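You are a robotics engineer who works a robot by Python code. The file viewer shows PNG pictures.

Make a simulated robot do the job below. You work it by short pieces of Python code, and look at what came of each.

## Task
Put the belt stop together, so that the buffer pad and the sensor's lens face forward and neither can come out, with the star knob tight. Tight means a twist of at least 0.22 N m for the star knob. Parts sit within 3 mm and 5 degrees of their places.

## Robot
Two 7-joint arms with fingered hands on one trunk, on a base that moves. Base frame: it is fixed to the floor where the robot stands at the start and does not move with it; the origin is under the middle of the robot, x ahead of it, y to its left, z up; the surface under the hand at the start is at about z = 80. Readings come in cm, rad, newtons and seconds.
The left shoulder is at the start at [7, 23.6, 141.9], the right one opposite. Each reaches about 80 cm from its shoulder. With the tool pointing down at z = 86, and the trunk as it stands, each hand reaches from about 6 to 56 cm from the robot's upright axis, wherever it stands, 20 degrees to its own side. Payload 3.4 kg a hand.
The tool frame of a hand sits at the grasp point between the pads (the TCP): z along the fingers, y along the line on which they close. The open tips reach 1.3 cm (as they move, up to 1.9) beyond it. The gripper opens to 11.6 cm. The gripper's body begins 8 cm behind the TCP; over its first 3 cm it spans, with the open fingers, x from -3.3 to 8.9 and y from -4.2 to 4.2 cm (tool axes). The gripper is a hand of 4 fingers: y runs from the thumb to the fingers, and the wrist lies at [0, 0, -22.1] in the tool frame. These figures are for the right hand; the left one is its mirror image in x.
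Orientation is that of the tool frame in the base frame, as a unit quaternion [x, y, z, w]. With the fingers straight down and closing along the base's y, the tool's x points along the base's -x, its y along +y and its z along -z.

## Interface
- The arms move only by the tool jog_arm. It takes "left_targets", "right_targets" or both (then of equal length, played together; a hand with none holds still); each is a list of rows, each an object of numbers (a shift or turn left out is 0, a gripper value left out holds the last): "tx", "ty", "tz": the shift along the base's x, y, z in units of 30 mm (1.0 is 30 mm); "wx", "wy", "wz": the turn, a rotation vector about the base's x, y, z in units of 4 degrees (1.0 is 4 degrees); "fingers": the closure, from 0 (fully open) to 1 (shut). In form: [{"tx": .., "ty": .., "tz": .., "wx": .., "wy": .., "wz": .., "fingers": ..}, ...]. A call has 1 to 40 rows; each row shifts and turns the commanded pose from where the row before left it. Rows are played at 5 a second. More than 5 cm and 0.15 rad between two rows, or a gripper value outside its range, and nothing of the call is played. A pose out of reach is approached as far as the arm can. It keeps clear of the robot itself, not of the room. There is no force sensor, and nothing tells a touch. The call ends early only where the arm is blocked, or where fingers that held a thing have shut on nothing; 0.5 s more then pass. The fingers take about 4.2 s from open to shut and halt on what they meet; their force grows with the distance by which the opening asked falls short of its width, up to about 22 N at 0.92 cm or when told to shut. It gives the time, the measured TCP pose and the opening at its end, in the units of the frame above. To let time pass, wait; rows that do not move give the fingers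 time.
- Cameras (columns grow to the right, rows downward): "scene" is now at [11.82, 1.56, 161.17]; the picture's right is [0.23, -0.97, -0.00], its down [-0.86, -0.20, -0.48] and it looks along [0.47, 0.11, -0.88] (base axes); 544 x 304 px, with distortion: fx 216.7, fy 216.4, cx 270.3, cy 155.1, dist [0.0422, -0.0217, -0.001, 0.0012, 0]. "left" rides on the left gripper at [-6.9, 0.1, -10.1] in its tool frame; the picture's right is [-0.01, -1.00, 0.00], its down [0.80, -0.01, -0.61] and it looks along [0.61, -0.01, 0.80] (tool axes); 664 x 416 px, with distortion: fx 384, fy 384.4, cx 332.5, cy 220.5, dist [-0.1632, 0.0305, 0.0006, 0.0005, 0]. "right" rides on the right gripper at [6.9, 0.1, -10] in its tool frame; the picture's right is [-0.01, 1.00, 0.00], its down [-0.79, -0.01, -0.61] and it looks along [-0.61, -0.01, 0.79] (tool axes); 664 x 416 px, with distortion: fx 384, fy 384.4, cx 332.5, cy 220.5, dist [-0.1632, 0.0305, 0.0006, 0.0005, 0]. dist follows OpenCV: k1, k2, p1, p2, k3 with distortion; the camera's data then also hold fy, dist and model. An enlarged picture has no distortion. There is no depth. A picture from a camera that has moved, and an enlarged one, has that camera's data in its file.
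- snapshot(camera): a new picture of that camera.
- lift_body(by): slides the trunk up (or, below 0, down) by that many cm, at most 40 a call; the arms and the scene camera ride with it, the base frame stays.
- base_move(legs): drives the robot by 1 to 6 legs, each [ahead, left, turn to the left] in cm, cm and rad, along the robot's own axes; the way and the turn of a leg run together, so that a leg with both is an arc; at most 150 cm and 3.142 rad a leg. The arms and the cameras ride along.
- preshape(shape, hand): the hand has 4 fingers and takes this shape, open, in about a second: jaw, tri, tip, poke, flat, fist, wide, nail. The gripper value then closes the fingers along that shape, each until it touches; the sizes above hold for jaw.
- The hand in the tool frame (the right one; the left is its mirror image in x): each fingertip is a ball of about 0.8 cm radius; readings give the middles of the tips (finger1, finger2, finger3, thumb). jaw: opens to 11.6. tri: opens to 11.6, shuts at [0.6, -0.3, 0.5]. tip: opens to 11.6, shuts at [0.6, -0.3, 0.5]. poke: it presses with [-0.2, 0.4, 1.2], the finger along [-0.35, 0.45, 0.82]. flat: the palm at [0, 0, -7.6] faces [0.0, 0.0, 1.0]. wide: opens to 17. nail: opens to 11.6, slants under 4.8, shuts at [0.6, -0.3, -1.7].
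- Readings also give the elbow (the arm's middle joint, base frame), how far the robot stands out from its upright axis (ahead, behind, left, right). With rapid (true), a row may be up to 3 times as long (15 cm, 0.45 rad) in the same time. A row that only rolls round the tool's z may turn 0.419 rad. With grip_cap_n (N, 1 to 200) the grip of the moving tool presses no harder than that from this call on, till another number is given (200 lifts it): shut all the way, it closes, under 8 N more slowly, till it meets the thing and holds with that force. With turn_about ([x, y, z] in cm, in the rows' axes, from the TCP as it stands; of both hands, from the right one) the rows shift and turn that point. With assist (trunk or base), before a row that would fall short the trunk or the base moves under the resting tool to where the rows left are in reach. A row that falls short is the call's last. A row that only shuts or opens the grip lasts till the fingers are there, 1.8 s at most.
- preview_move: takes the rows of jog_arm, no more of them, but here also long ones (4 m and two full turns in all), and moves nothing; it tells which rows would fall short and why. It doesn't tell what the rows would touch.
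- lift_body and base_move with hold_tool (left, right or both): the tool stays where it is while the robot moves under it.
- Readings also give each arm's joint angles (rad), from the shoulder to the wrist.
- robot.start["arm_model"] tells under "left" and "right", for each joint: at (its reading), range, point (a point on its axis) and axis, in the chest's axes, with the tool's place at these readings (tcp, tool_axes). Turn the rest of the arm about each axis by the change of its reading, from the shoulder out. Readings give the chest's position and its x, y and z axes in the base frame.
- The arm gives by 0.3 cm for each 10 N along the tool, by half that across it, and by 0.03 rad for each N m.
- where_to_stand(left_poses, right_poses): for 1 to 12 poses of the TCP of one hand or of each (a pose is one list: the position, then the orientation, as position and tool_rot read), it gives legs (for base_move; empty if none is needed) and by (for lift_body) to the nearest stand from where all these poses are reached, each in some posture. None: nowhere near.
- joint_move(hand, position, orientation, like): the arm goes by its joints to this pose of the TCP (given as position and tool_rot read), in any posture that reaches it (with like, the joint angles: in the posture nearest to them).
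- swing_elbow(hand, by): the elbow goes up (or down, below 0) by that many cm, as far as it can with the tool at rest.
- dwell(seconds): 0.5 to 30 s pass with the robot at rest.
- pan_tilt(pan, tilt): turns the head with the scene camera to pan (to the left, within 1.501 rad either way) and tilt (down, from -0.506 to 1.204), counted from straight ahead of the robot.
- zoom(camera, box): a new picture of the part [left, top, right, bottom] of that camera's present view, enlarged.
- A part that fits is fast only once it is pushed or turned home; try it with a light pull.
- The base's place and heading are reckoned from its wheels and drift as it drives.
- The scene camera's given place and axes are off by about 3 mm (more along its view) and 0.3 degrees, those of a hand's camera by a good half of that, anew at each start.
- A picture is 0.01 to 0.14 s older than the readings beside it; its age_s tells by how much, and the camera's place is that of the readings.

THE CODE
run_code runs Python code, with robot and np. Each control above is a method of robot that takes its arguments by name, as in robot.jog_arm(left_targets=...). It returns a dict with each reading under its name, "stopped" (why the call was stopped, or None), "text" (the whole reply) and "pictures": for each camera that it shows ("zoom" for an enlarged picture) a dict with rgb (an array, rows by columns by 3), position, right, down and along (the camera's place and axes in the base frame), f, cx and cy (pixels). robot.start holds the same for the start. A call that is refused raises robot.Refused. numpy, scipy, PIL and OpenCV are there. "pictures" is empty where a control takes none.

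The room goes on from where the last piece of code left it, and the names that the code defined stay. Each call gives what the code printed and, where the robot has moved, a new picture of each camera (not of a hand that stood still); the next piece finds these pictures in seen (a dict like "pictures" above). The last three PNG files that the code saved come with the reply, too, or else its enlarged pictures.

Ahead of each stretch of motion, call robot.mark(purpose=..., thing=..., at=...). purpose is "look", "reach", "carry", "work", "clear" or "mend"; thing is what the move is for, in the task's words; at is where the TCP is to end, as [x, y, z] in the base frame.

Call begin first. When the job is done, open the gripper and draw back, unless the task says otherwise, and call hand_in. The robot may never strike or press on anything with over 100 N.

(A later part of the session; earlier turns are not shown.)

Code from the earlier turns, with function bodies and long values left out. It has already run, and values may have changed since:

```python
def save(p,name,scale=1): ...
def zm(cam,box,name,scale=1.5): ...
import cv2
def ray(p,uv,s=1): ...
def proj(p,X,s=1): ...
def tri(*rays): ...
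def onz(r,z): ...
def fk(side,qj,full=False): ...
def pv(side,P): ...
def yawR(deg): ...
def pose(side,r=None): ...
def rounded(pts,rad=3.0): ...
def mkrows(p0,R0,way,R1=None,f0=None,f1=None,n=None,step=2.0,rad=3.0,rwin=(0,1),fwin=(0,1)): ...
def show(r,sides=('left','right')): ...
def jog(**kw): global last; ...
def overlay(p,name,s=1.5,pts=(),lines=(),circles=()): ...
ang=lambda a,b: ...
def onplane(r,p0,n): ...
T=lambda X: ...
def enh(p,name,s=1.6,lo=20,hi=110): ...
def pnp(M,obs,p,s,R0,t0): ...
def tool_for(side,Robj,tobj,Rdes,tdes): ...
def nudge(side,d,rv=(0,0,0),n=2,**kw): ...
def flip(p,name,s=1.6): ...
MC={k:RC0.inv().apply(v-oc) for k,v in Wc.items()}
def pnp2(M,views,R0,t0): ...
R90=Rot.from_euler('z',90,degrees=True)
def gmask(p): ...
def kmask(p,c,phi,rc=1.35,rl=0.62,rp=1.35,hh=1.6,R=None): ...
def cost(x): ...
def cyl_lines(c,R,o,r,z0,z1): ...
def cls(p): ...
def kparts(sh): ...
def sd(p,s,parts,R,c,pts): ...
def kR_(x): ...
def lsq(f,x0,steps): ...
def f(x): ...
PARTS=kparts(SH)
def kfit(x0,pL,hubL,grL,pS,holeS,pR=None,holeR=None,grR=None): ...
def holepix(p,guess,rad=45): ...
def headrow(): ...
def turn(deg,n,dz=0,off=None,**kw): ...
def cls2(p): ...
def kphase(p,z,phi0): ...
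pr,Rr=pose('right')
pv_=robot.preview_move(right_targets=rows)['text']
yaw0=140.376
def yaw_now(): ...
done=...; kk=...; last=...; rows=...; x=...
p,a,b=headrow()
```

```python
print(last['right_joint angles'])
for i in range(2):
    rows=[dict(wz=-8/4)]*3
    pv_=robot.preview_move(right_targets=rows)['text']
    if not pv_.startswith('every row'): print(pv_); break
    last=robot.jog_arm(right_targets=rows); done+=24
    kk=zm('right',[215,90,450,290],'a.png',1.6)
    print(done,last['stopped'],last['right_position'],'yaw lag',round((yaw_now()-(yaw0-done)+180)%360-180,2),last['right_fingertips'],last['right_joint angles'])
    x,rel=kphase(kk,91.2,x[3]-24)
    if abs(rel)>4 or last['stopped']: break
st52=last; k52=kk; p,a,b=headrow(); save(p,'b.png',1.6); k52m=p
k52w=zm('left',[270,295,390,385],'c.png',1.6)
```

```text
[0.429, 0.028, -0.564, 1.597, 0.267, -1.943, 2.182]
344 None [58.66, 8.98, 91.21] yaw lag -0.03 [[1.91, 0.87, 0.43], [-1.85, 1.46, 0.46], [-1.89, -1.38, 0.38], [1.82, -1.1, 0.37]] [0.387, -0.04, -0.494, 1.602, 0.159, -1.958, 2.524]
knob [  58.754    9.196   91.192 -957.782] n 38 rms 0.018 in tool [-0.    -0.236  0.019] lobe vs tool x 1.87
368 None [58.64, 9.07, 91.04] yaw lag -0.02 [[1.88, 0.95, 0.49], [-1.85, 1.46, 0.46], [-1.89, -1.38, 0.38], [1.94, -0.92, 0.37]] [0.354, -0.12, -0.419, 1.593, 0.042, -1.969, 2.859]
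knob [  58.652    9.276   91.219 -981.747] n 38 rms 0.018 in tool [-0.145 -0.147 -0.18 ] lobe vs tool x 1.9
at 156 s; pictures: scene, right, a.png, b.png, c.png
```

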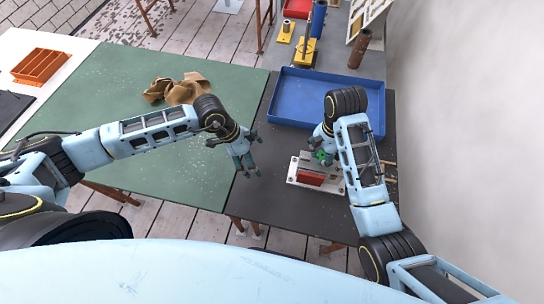

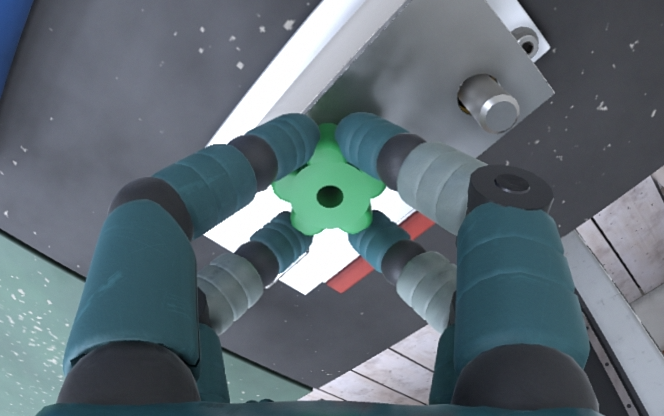

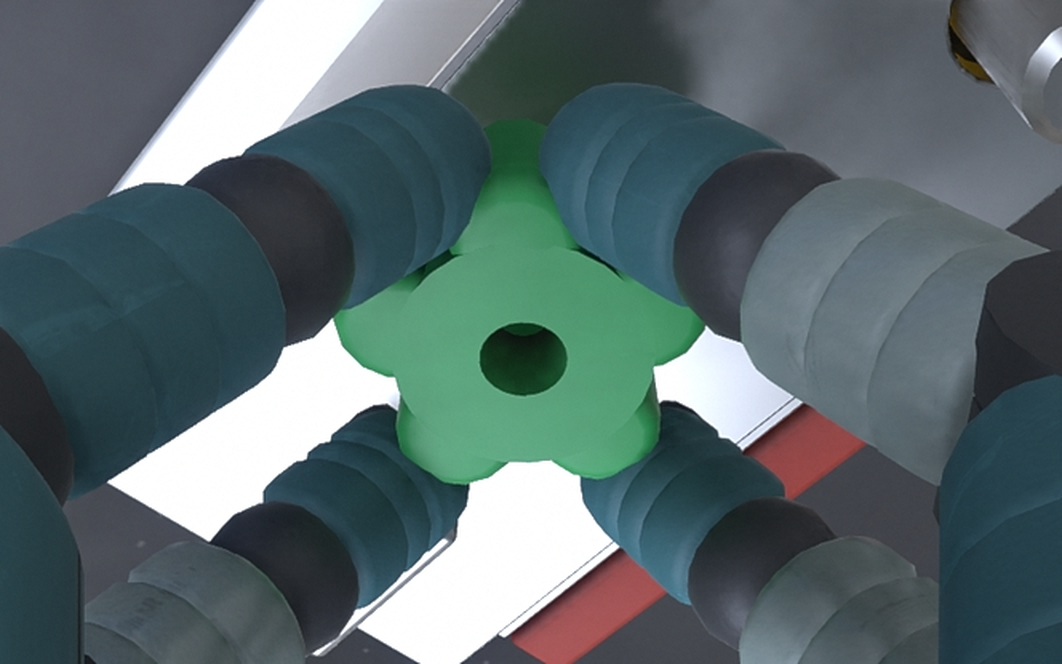

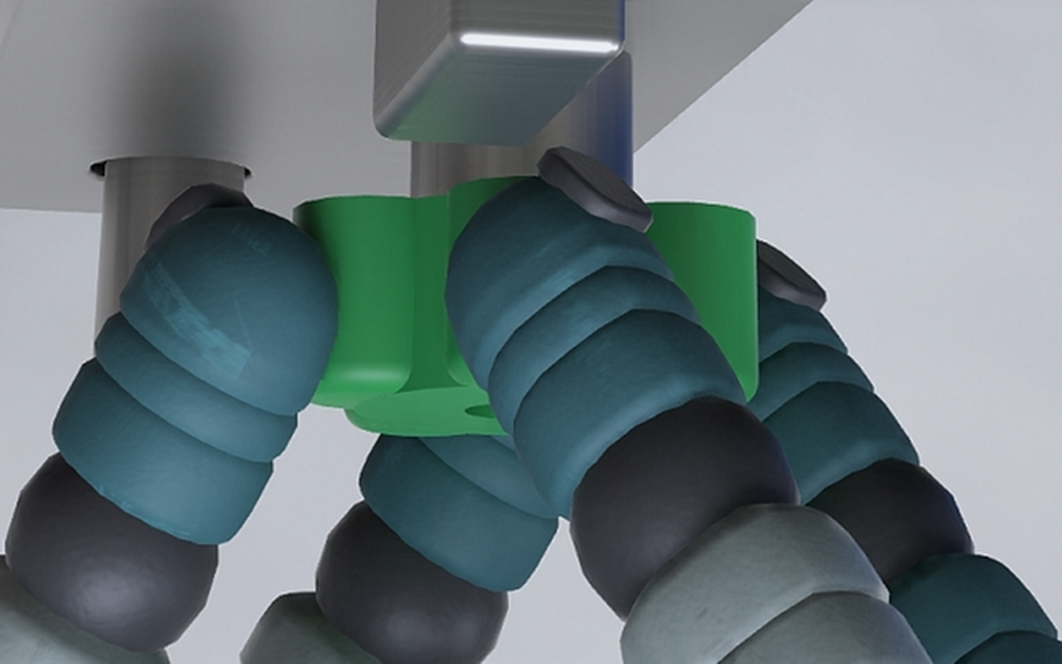

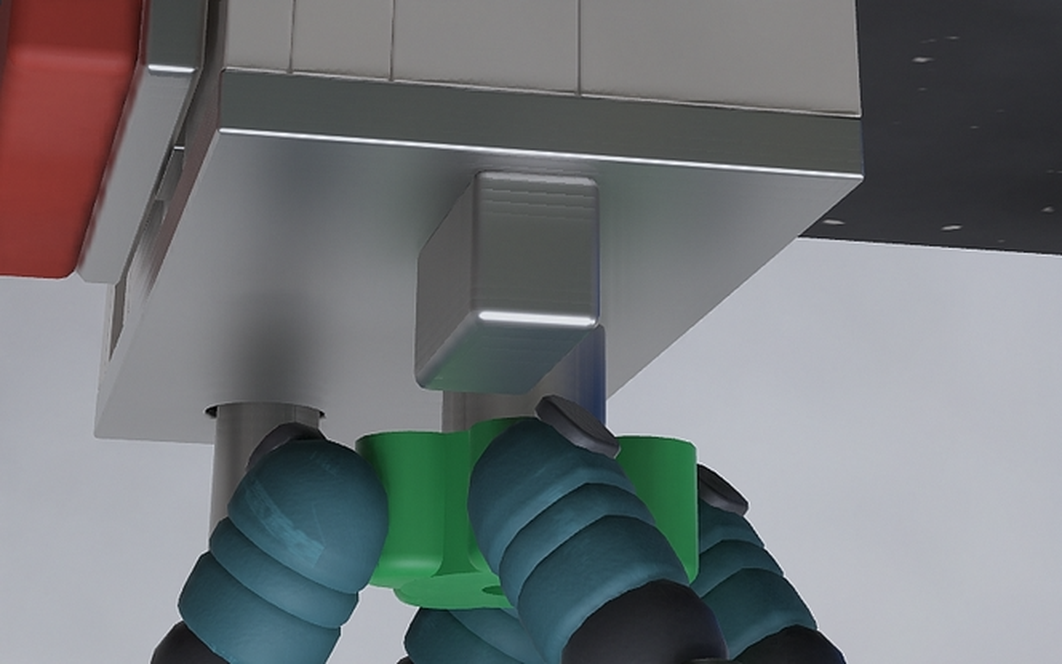

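```python
k52s=zm('scene',[290,136,354,190],'c.png',2)
RCf,tCf=pnp(MC,dict(fl=(219,129),fr=(864,177),nl=(94,436),big=(265,413)),k52w,1.6,R90,[57.5,8.5,88.5])
ax=RCf.apply(MC['small'])+tCf; print('hole',ax)
for gap in (0,0.05,0.1,0.15):
    top=ax+RCf.apply([0,0,2.72+gap]); print(gap,proj(k52w,top,1.6),proj(k52m,top,1.6))
k52z=zm('left',[318,332,352,354],'a.png',1.6)
ring=[ax+RCf.apply([0.912*np.cos(t),0.912*np.sin(t),0]) for t in np.linspace(0,2*np.pi,60)]
overlay(k52z,'a.png',1.6,lines=[ring])
```

```text
rms 0.16 t [57.471  8.599 88.474] ZYX [89.735 -0.033 -0.079]
hole [58.692  9.116 88.476]
0 [[523.423 585.78 ]] [[520.666 405.431]]
0.05 [[523.362 590.802]] [[520.583 412.24 ]]
0.1 [[523.3   595.834]] [[520.499 419.061]]
0.15 [[523.238 600.874]] [[520.415 425.894]]
at 156 s; pictures: c.png, a.png
```

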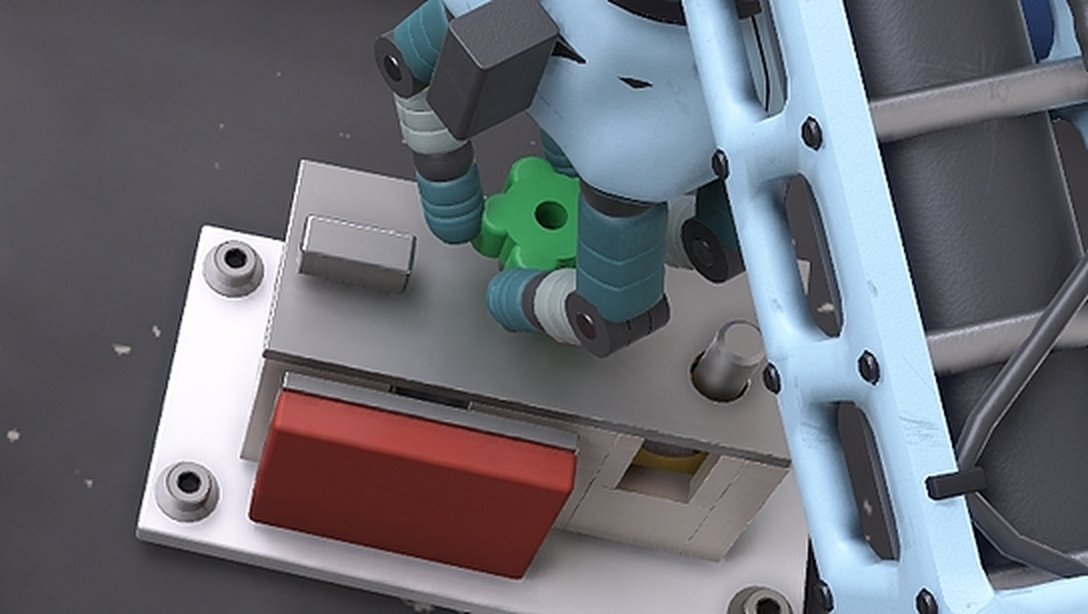

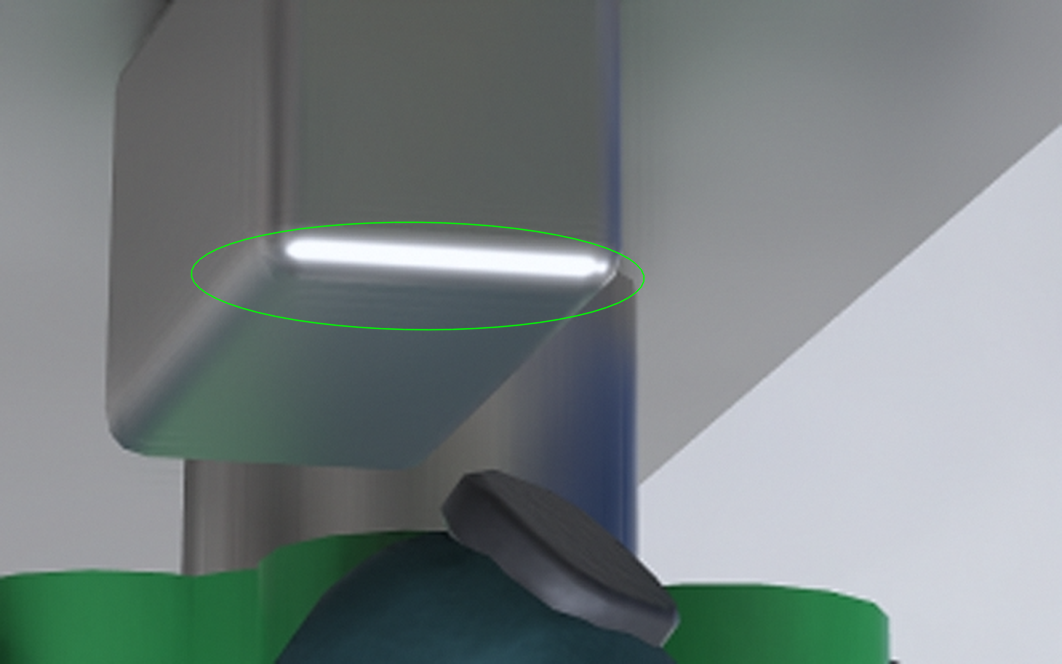

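```python
rows=[dict(fingers=0.77),dict(tz=0.3/3,wz=0.5,fingers=0.72),dict(tz=0.27/3,wz=2,fingers=0.67)]+[dict(wz=21.15/4)]*16+[dict(tz=-0.25/3,wz=2,fingers=0.72),dict(tx=0.03/3,ty=-0.03/3,tz=-0.4/3,wz=1.2,fingers=0.76)]
pv_=robot.preview_move(right_targets=rows)['text']; print(pv_)
if pv_.startswith('every row'):
    jog(right_targets=rows);
    k53=zm('right',[215,90,450,290],'a.png',1.6)
    x,rel=kphase(k53,91.2,x[3])
    if abs(rel)<5:
        jog(right_targets=[dict(fingers=1.0)]);
        st54=last; k54=zm('right',[215,90,450,290],'c.png',1.6); x,rel=kphase(k54,91.2,x[3])
    p,a,b=headrow(); save(p,'b.png',1.6)
```

```text
every row is in reach
right fingertips at the last pose, as now bent (base frame): [[59.3, 6.9, 90.7], [56.3, 9.3, 90.7], [58.4, 11.3, 90.7], [60.7, 8.2, 90.7]]
t 161.8 stopped None
right [58.61  8.93 91.25] yaw/ry/rx [133.588   0.135  -0.316] w 2.61 jaw 
  tips [[1.86, 1.44, 0.24], [-1.93, 1.6, 0.38], [-1.9, -1.75, 0.31], [1.93, -1.77, 0.34]] 
  q [1.07, 0.445, -1.428, 1.599, 1.115, -1.508, -2.763] elbow [43.2, -17.43, 116.71]
  out [52.5, 26.3, 51.1, 39.3] chest [13.69, 15.43, 128.73]
knob [  59.001    8.549   91.889 -982.963] n 95 rms 0.072 in tool [ 0.547 -0.017 -0.637] lobe vs tool x -0.55
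t 163.4 stopped None
right [58.63  8.97 91.05] yaw/ry/rx [133.483   0.136  -0.316] w 1.11 jaw 
  tips [[1.94, 0.87, 0.4], [-1.93, 1.56, 0.24], [-1.83, -1.4, 0.29], [1.89, -0.88, 0.38]] 
  q [1.07, 0.445, -1.428, 1.597, 1.115, -1.508, -2.761] elbow [43.2, -17.43, 116.71]
  out [52.6, 26.3, 51.1, 39.3] chest [13.62, 15.54, 128.83]
knob [  58.672    9.19    91.087 -981.542] n 41 rms 0.023 in tool [-0.13  -0.182 -0.038] lobe vs tool x 0.98
at 163 s; pictures: scene, a.png, c.png, b.png
```

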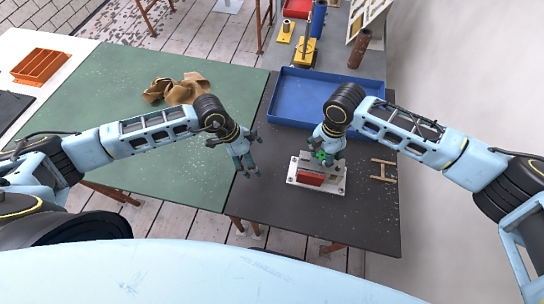

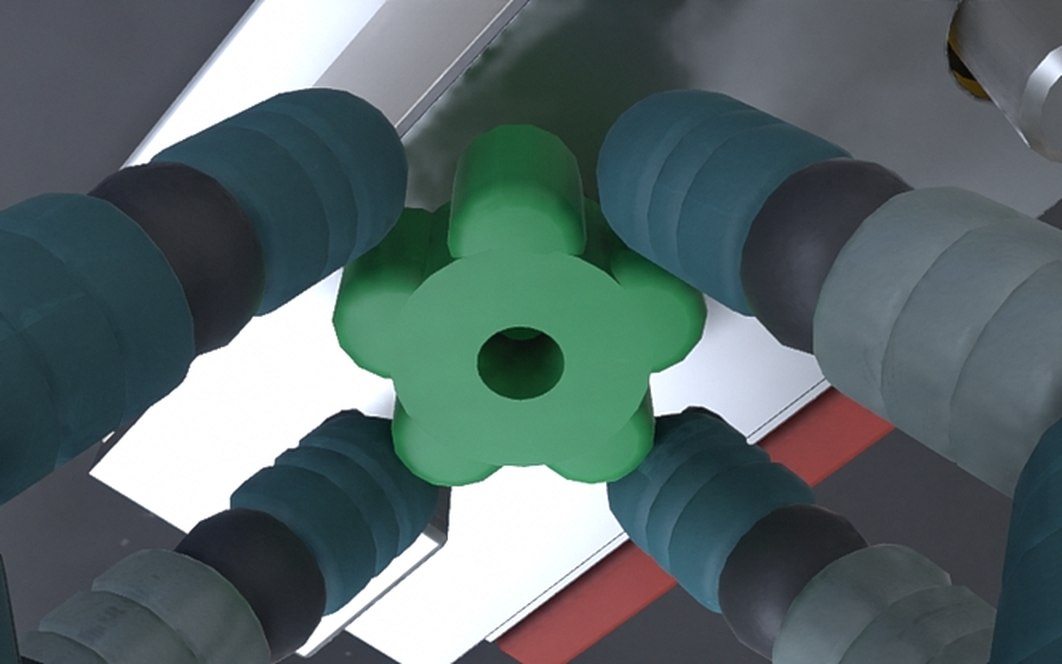

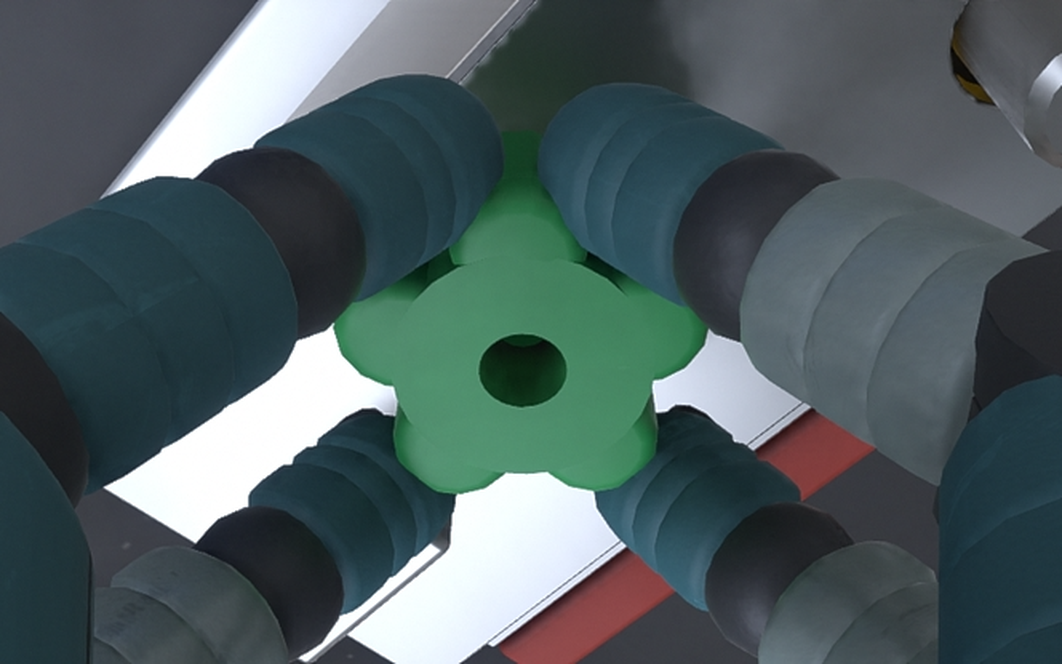

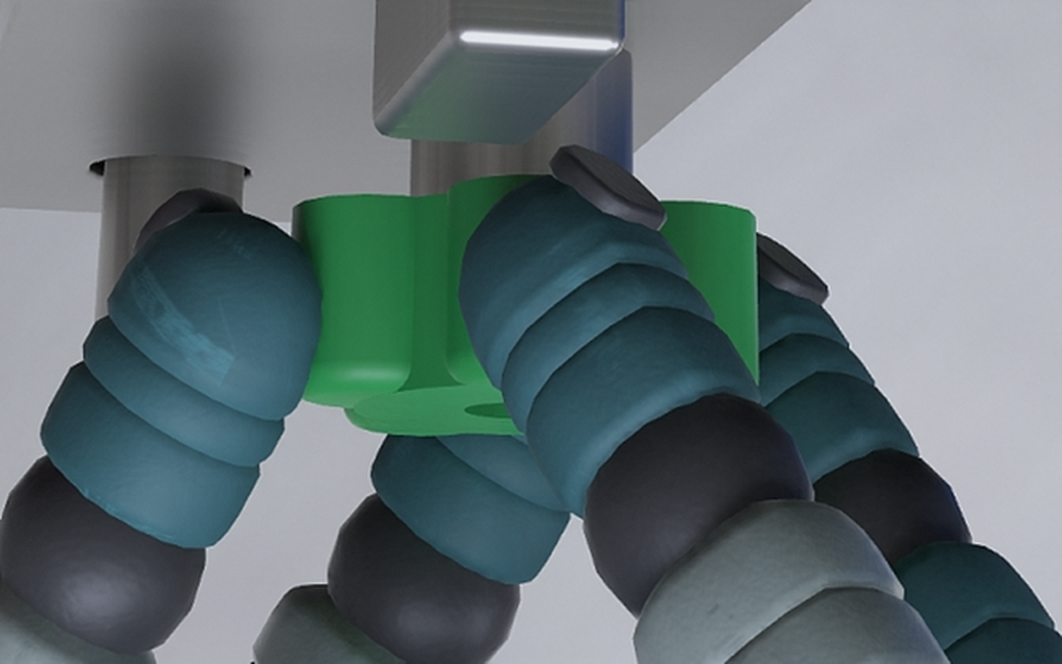

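```python
done=0; yaw0=133.5; hist=[]
def tstep(deg,n):
    global last,done,x,rel,kk
    last=robot.jog_arm(right_targets=[dict(wz=-deg/n/4)]*n); done+=deg
    kk=zm('right',[215,90,450,290],'a.png',1.6)
    lag=(yaw_now()-(yaw0-done)+180)%360-180
    print(done,last['stopped'],last['right_position'],'yaw lag',round(lag,2),last['right_fingertips'])
    x,rel=kphase(kk,91.2,x[3]-deg*0.8); hist.append((done,lag,rel,kk,last)); return lag
for deg,n in [(40,5)]+[(24,3)]*9:
    lag=tstep(deg,n)
    if abs(rel)>3.5 or lag>0.55 or last['stopped']: break
p,a,b=headrow(); save(p,'b.png',1.6); k55m=p
k55s=zm('scene',[290,136,354,190],'c.png',2)
```

```text
40 None [58.63, 8.97, 91.03] yaw lag -0.01 [[1.94, 0.87, 0.4], [-1.93, 1.56, 0.24], [-1.83, -1.4, 0.29], [1.89, -0.88, 0.38]]
knob [   58.866     7.603    92.842 -1022.97 ] n 58 rms 0.066 in tool [ 1.381 -0.145 -1.811] lobe vs tool x -0.46
64 None [58.68, 8.98, 91.0] yaw lag 0.14 [[1.94, 0.87, 0.4], [-1.93, 1.56, 0.24], [-1.9, -1.44, 0.3], [1.89, -0.88, 0.38]]
knob [   58.385     7.769    92.716 -1044.906] n 52 rms 0.064 in tool [ 1.243 -0.133 -1.713] lobe vs tool x 1.46
88 None [58.85, 8.87, 91.06] yaw lag 0.55 [[1.93, 0.82, 0.25], [-1.87, 1.41, 0.3], [-1.9, -1.32, 0.23], [1.88, -0.92, 0.38]]
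knob [   58.101     8.132    92.504 -1065.544] n 53 rms 0.069 in tool [ 1.056  0.03  -1.44 ] lobe vs tool x 4.41
at 167 s; pictures: scene, right, a.png, b.png, c.png
```

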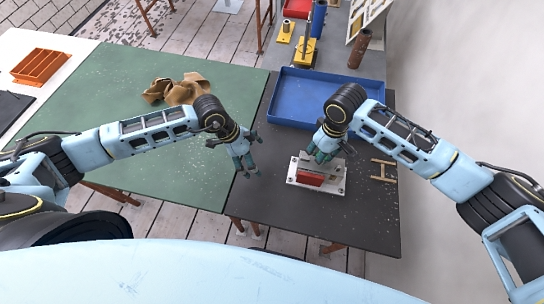

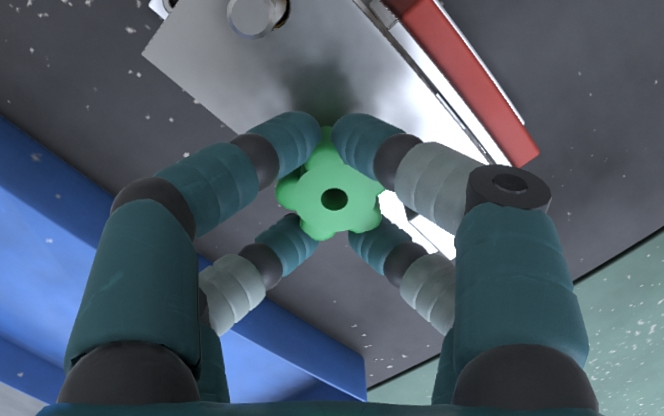

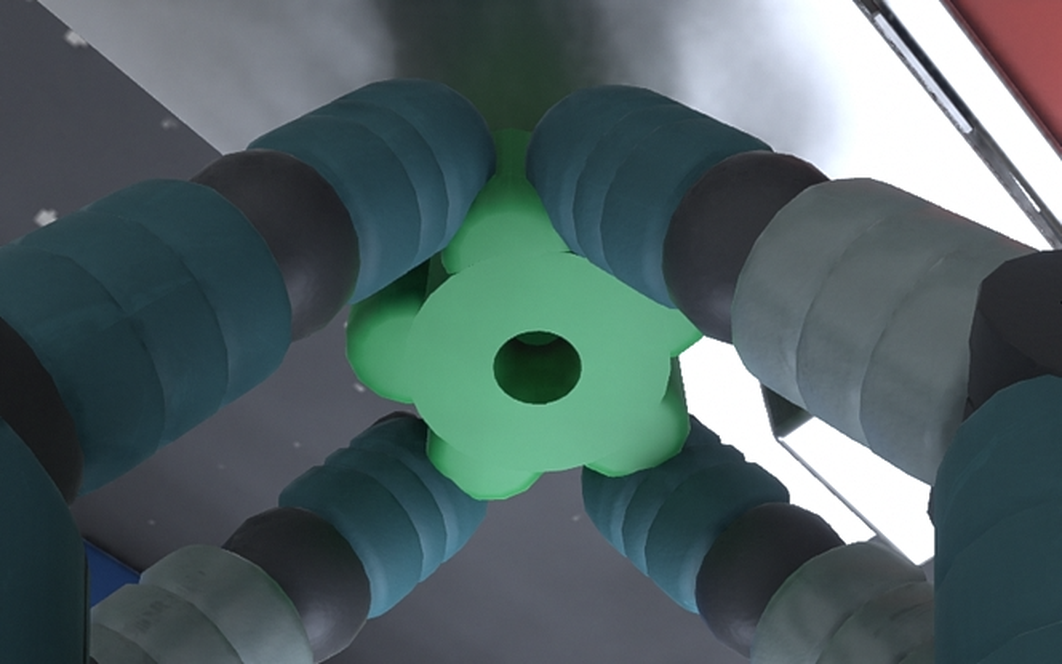

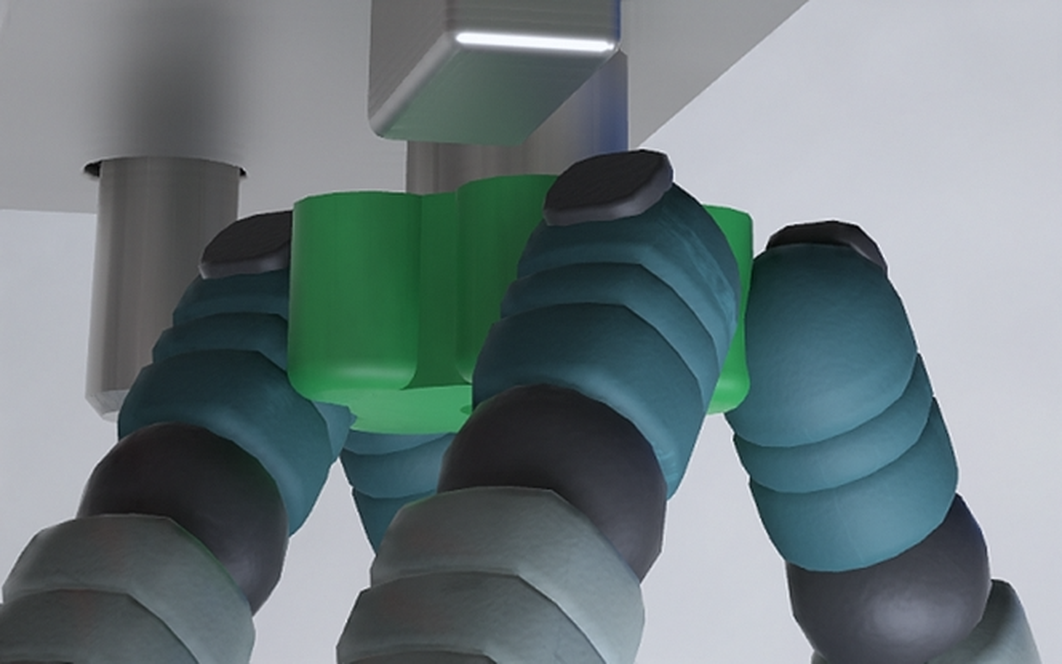

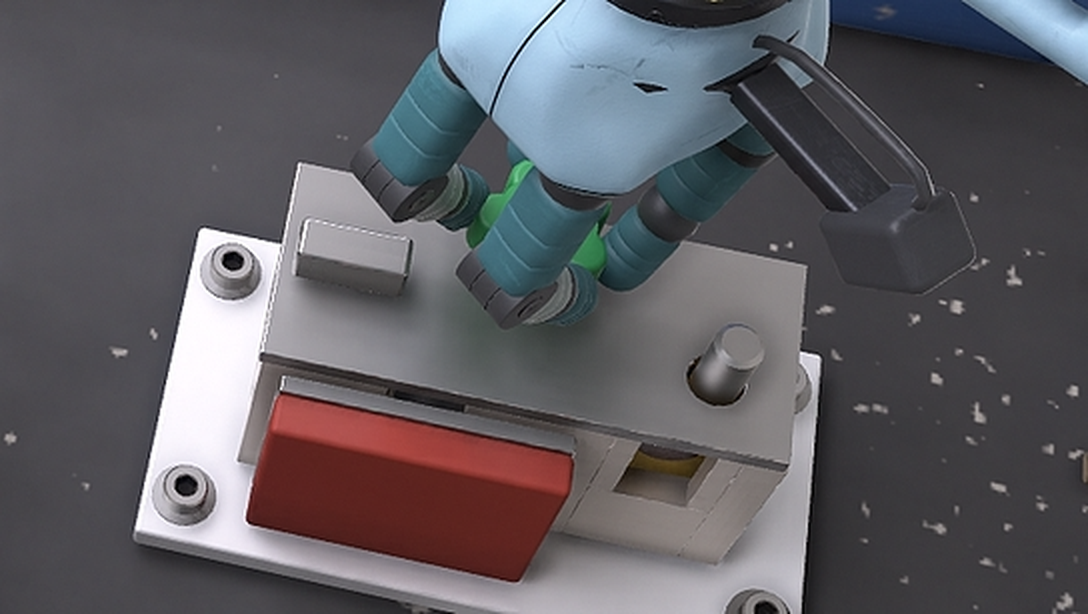

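```python
def kphase2(p,st,phi0):
    g,f=cls2(p); c=max(cv2.findContours(g.astype(np.uint8),cv2.RETR_EXTERNAL,cv2.CHAIN_APPROX_NONE)[0],key=len)[:,0]
    pts=[q for q in c[::4] if (not f[q[1],q[0]] and q[1]>190) or q[1]>262]
    pr,Rr=pose('right',st)
    def fn(x):
        r=sd(p,1,PARTS[:6],kR_([0,0,x[3]]),x[:3],pts); return np.r_[np.sign(r)*np.sqrt(2*0.03*(np.sqrt(r*r+0.03**2)-0.03)),1.0*(x[2]-91.1)]
    xt=Rr.apply([1,0,0]); a=np.degrees(np.arctan2(xt[1],xt[0]))
    o=lsq(fn,[58.7,9.05,91.1,a+phi0],[.01,.01,.01,.3]); rel=o.x[3]-a
    print('knob',o.x,'rms',np.sqrt(np.mean(o.fun**2)).round(3),'in tool',Rr.inv().apply(o.x[:3]-pr),'rel',round(rel,2)); return o.x,rel
kphase2(k54,st54,1)
for dn,lag,_,pp,st in hist:
    print(dn,round(lag,2),st['right_tool_rot'],st['right_joint angles']); kphase2(pp,st,5)
    tcp,A=fk('right',st['right_joint angles']); xt=np.array(st['chest axes']).T@A[:,0]; print('   yaw by joints minus command',round(np.degrees(np.arctan2(-xt[1],-xt[0]))-(yaw0-dn),2))
tcp,A=fk('right',st54['right_joint angles']); xt=np.array(st54['chest axes']).T@A[:,0]; print('start',round(np.degrees(np.arctan2(-xt[1],-xt[0]))-yaw0,2))
```

```text
knob [ 58.672   9.189  91.098 -45.568] rms 0.019 in tool [-0.13  -0.181 -0.05 ] rel 0.95
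40 -0.01 [0.728, -0.685, -0.001, 0.002] [1.012, 0.436, -1.358, 1.597, 1.066, -1.545, -2.086]
knob [ 58.841   9.08   91.092 -85.218] rms 0.021 in tool [-0.097 -0.217 -0.063] rel 1.3
   yaw by joints minus command -0.0
64 0.14 [-0.571, 0.821, 0.002, -0.003] [0.967, 0.424, -1.3, 1.59, 1.031, -1.576, -1.696]
knob [  58.869    9.095   91.054 -105.996] rms 0.023 in tool [-0.174 -0.137 -0.056] rel 4.37
   yaw by joints minus command 0.24
88 0.55 [-0.391, 0.92, 0.0, -0.002] [0.922, 0.415, -1.243, 1.593, 0.986, -1.609, -1.304]
knob [  58.922    9.075   91.047 -122.137] rms 0.026 in tool [-0.198  0.091  0.012] rel 11.81
   yaw by joints minus command 0.55
start -0.06
at 167 s; pictures: none, as the robot has not moved
```

```python
lag=tstep(10,3)
kphase2(kk,last,15)
tcp,A=fk('right',last['right_joint angles']); xt=np.array(last['chest axes']).T@A[:,0]; print('yaw by joints minus command',round(np.degrees(np.arctan2(-xt[1],-xt[0]))-(yaw0-done),2), last['right_joint angles'])
p,a,b=headrow(); save(p,'b.png',1.6); k56m=p; st56=last
R56=robot.snapshot(camera='right')['pictures']['right']
```

```text
98 None [58.83, 8.78, 91.0] yaw lag 0.75 [[1.92, 0.66, 0.35], [-1.9, 0.52, -0.07], [-1.9, -1.04, 0.25], [1.82, -0.97, 0.42]]
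knob [   57.875     8.088    92.475 -1072.289] n 45 rms 0.059 in tool [ 1.183  0.014 -1.472] lobe vs tool x 7.46
knob [  58.773    8.903   91.056 -127.682] rms 0.042 in tool [-0.027  0.133 -0.056] rel 16.06
yaw by joints minus command 0.66 [0.901, 0.412, -1.216, 1.593, 0.967, -1.62, -1.145]
at 169 s; pictures: scene, right, a.png, b.png
```

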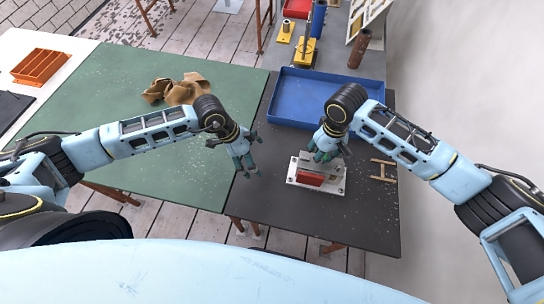

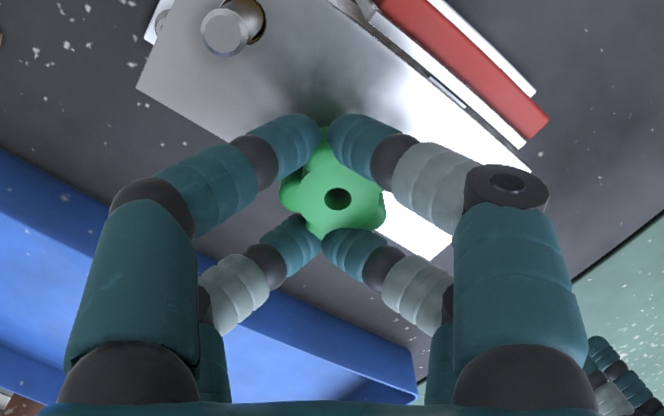

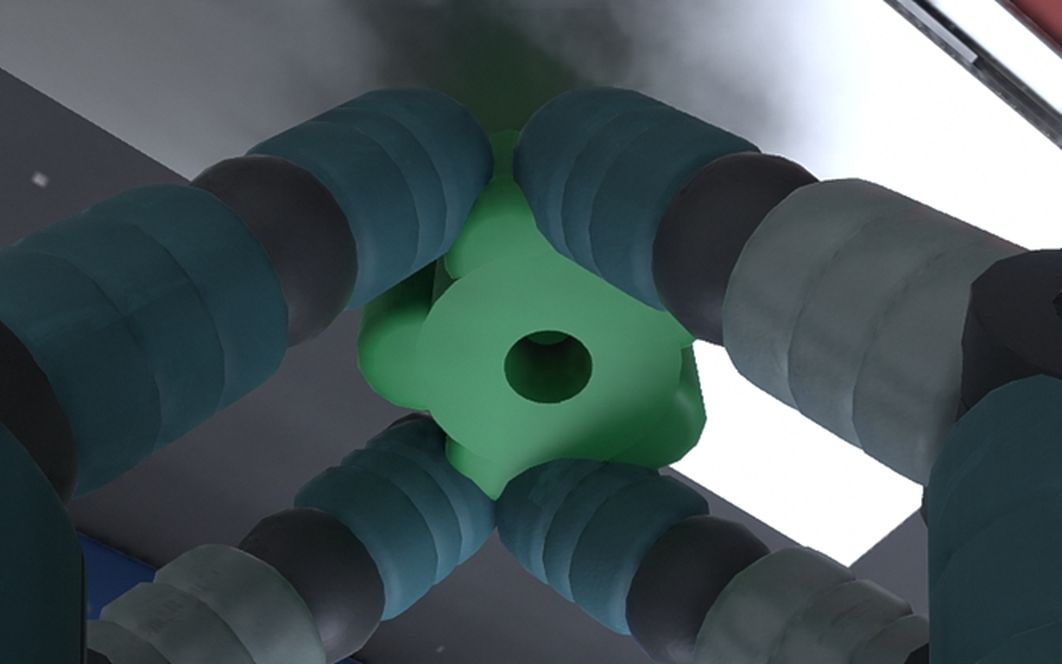

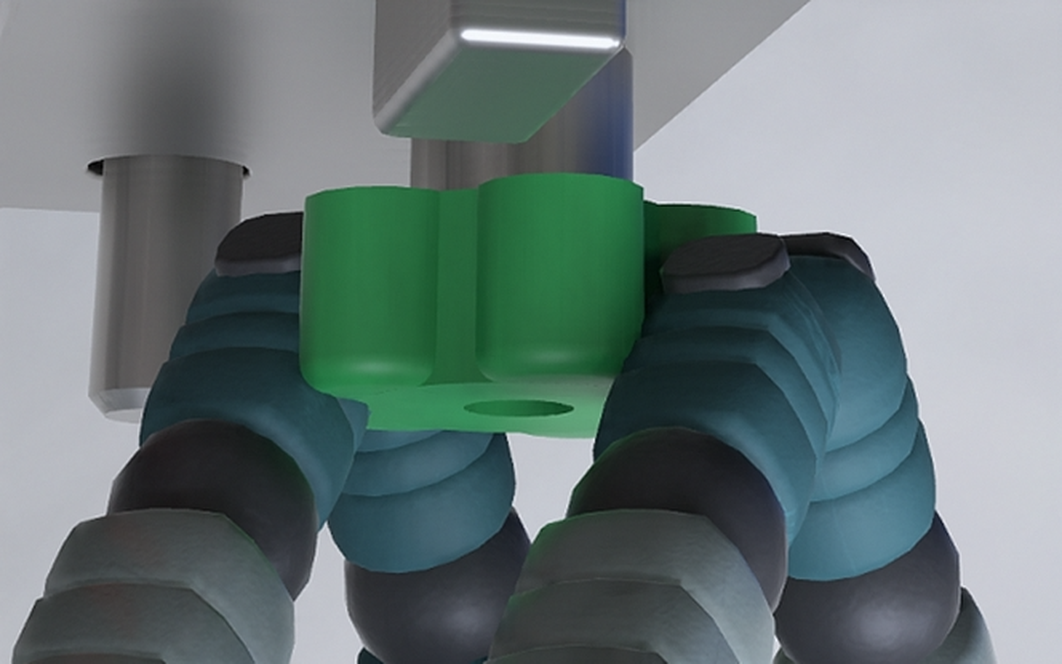

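```python
robot.mark(purpose="clear",thing="star knob",at=[52,-4,102])
jog(right_targets=[dict(fingers=0.76)]);
print('lag after release',round((yaw_now()-(yaw0-done)+180)%360-180,2))
k57=zm('right',[215,90,450,290],'a.png',1.6); kphase2(k57,last,16)
p,a,b=headrow(); save(p,'b.png',1.6)
```

```text
t 170.1 stopped None
right [59.4   7.99 91.47] yaw/ry/rx [35.167 -0.293  0.213] w 2.91 jaw 
  tips [[1.93, 1.68, 0.31], [-1.86, 1.58, 0.22], [-1.84, -2.19, 0.43], [1.86, -2.2, 0.4]] 
  q [0.906, 0.421, -1.206, 1.599, 0.965, -1.627, -1.136] elbow [41.78, -17.0, 113.46]
  out [51.7, 26.3, 50.7, 39.9] chest [13.93, 15.05, 128.83]
lag after release -0.33
knob [  58.869    9.083   91.082 -128.48 ] rms 0.037 in tool [-0.193  1.199  0.389] rel 16.35
at 170 s; pictures: scene, right, left, a.png, b.png
```

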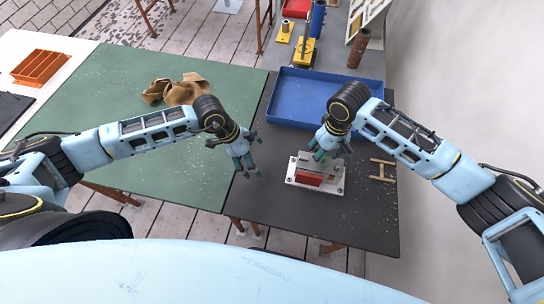

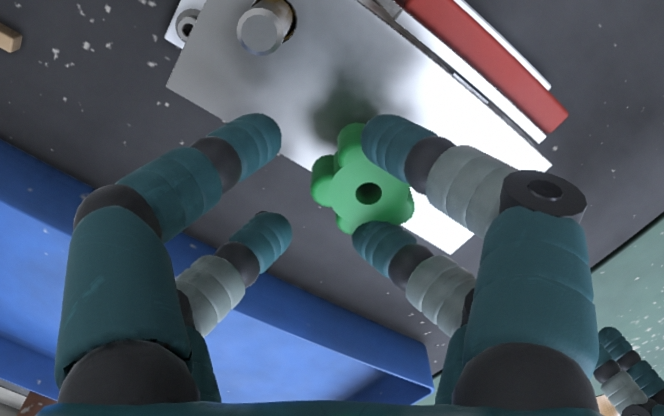

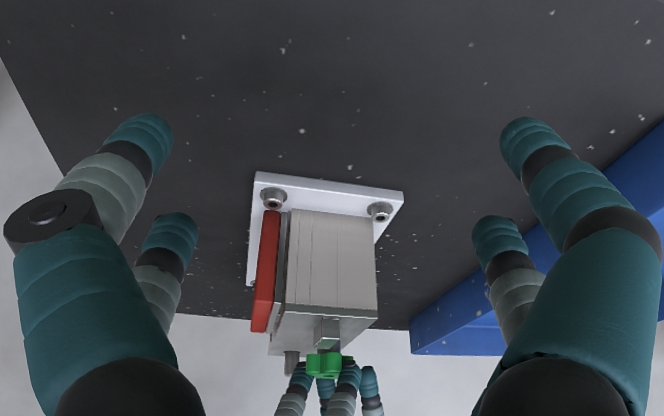

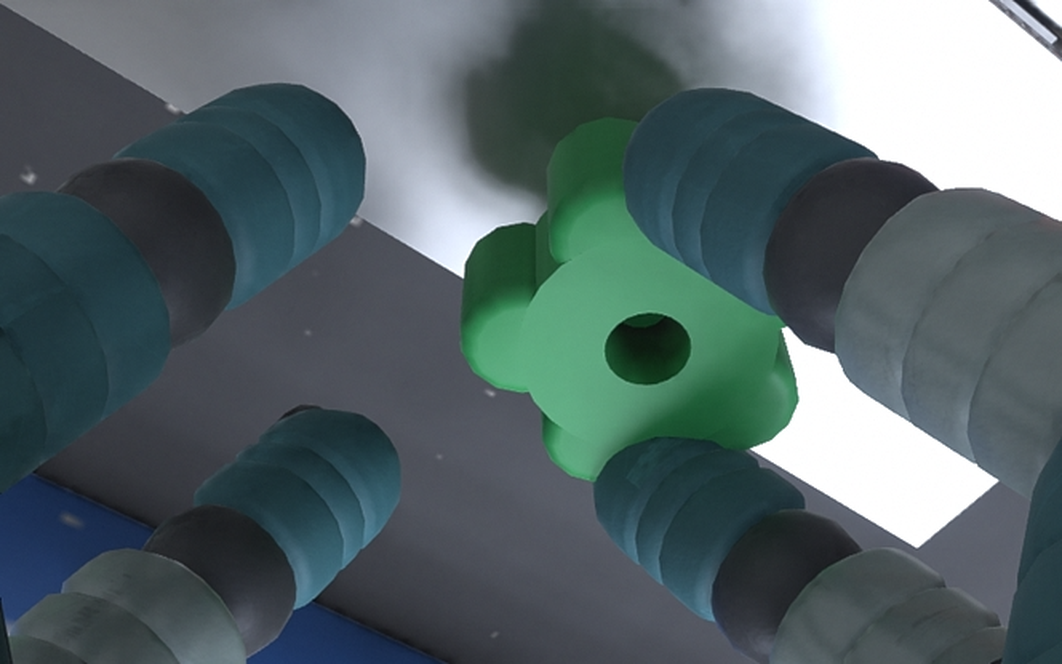

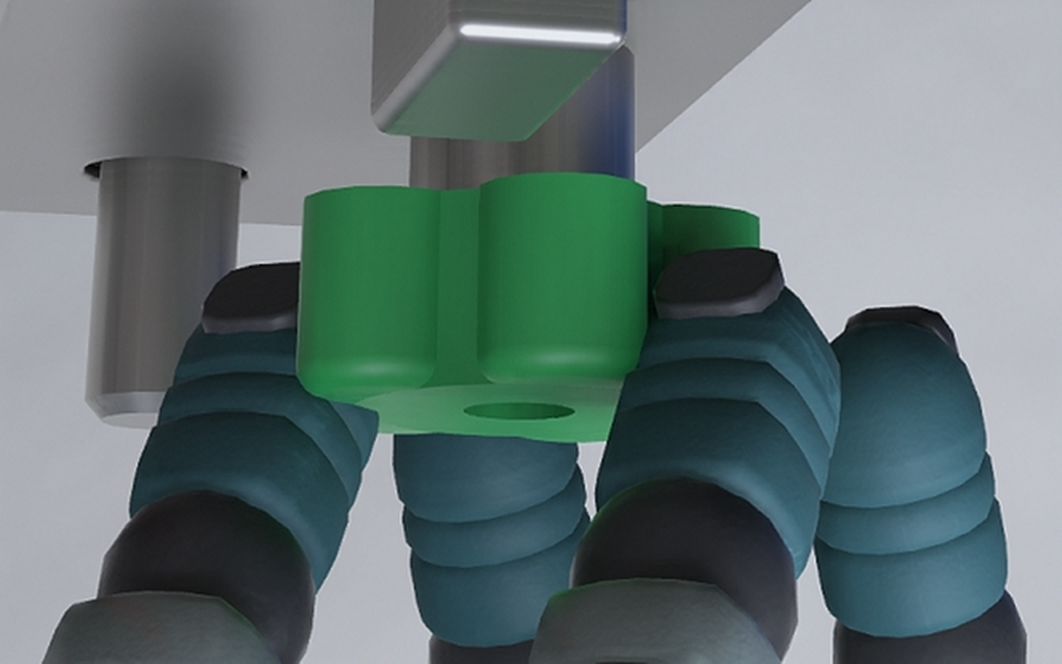

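```python
robot.mark(purpose="mend",thing="star knob",at=[58.7,9,93])
jog(right_targets=[dict(tz=0.1/3,fingers=0.82),dict(tz=0.1/3,fingers=0.88),dict(tz=0.1/3,fingers=0.93),dict(tz=0.1/3,fingers=0.97),dict(fingers=0.97)],grip_cap_n=3);
k58=zm('right',[215,90,450,290],'a.png',1.6); kphase2(k58,last,16)
p,a,b=headrow(); save(p,'b.png',1.6)
```

```text
t 171.7 stopped None
right [58.73  8.97 91.66] yaw/ry/rx [35.385 -0.074  0.144] w 1.44 jaw 
  tips [[1.91, 0.82, 0.11], [-1.95, 0.63, 0.15], [-1.95, -1.51, 0.38], [1.9, -1.35, 0.39]] 
  q [0.904, 0.412, -1.21, 1.606, 0.969, -1.632, -1.127] elbow [41.53, -16.54, 113.29]
  out [50.9, 26.3, 51.0, 39.2] chest [13.66, 15.44, 128.86]
knob [  58.865    8.896   91.089 -128.551] rms 0.026 in tool [-0.066 -0.14   0.571] rel 16.06
at 172 s; pictures: scene, right, left, a.png, b.png
```

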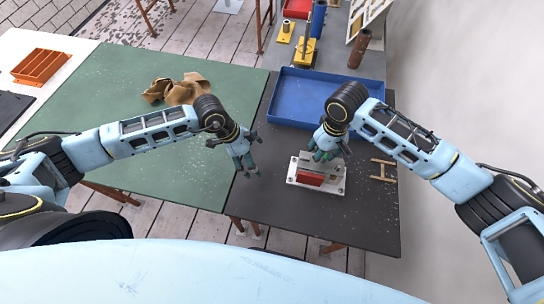

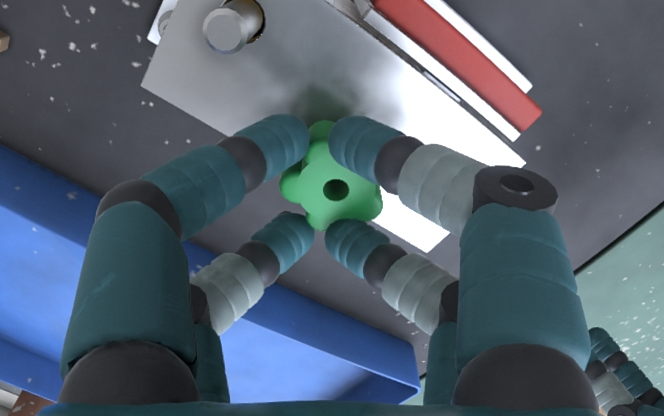

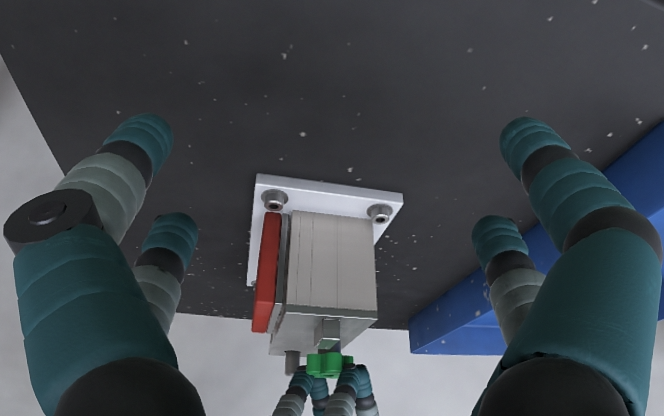

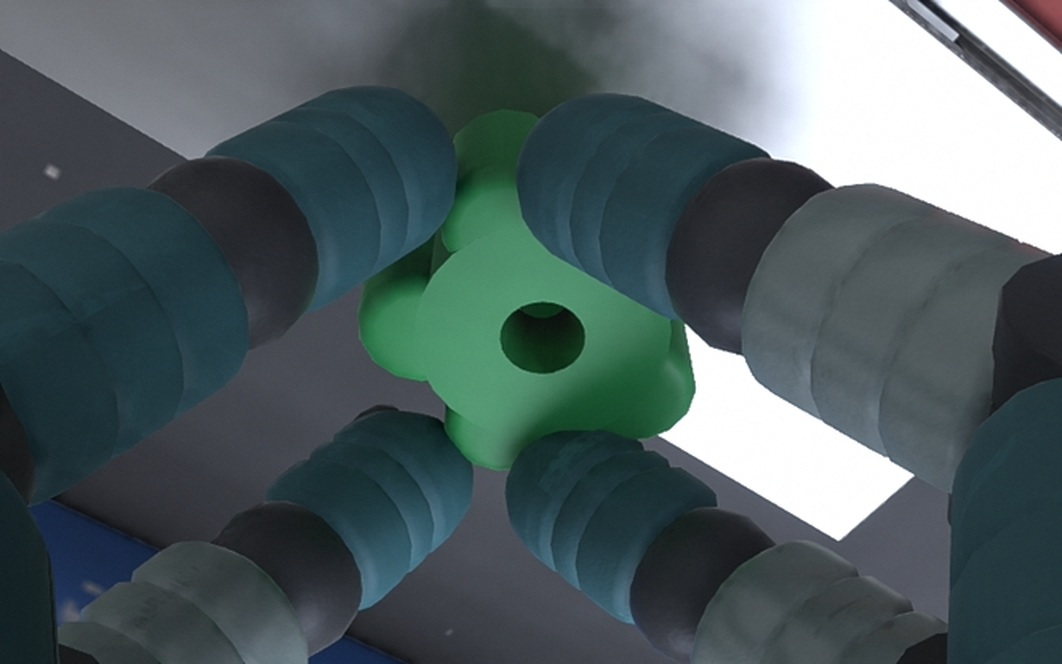

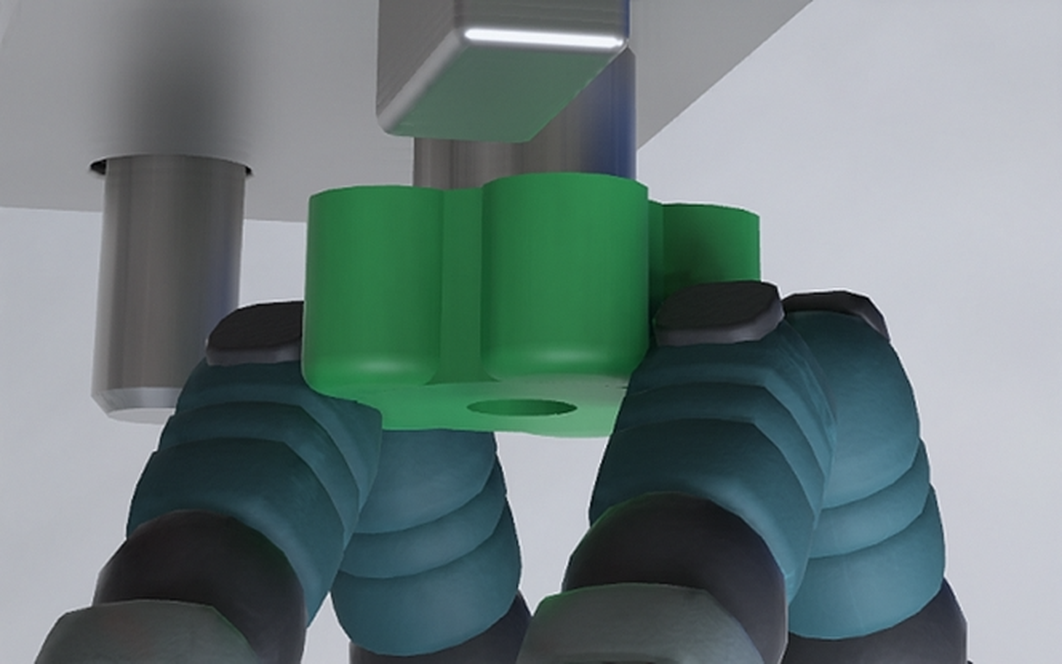

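```python
robot.mark(purpose="clear",thing="star knob",at=[61,-3,100])
pr,Rr=pose('right')
rows=[dict(tz=0.4/3),dict(tz=0.6/3),dict(tz=0.9/3)]
rows+=mkrows(pr+[0,0,1.9],Rr,[[pr[0],pr[1],99],[61,-3,100.5]],yawR(20),0.95,0.0,n=18,rad=3,fwin=(0.05,1))
print(robot.preview_move(right_targets=rows)['text'])
jog(right_targets=rows);
f1=zm('scene',[284,138,356,197],'a.png',2)
f2=zm('left',[245,290,395,385],'b.png',1.6)
p,a,b=headrow(); save(p,'c.png',1.6)
```

```text
every row is in reach
right fingertips at the last pose, as now bent (base frame): [[58.9, -3.0, 100.3], [62.5, -1.8, 100.3], [63.2, -3.7, 100.0], [59.7, -5.0, 100.0]]
t 176.4 stopped None
right [ 61.02  -3.13 100.43] yaw/ry/rx [20.149  0.318 -0.173] w 11.55 jaw 
  tips [[1.88, 6.61, 0.52], [-1.9, 6.57, 0.51], [-1.88, -6.56, 0.55], [1.88, -6.56, 0.56]] 
  q [0.967, 0.716, -1.002, 1.761, 1.155, -1.785, -1.045] elbow [39.58, -24.24, 117.45]
  out [52.7, 26.3, 51.0, 47.3] chest [13.67, 15.32, 128.86]
at 176 s; pictures: scene, right, a.png, b.png, c.png
```

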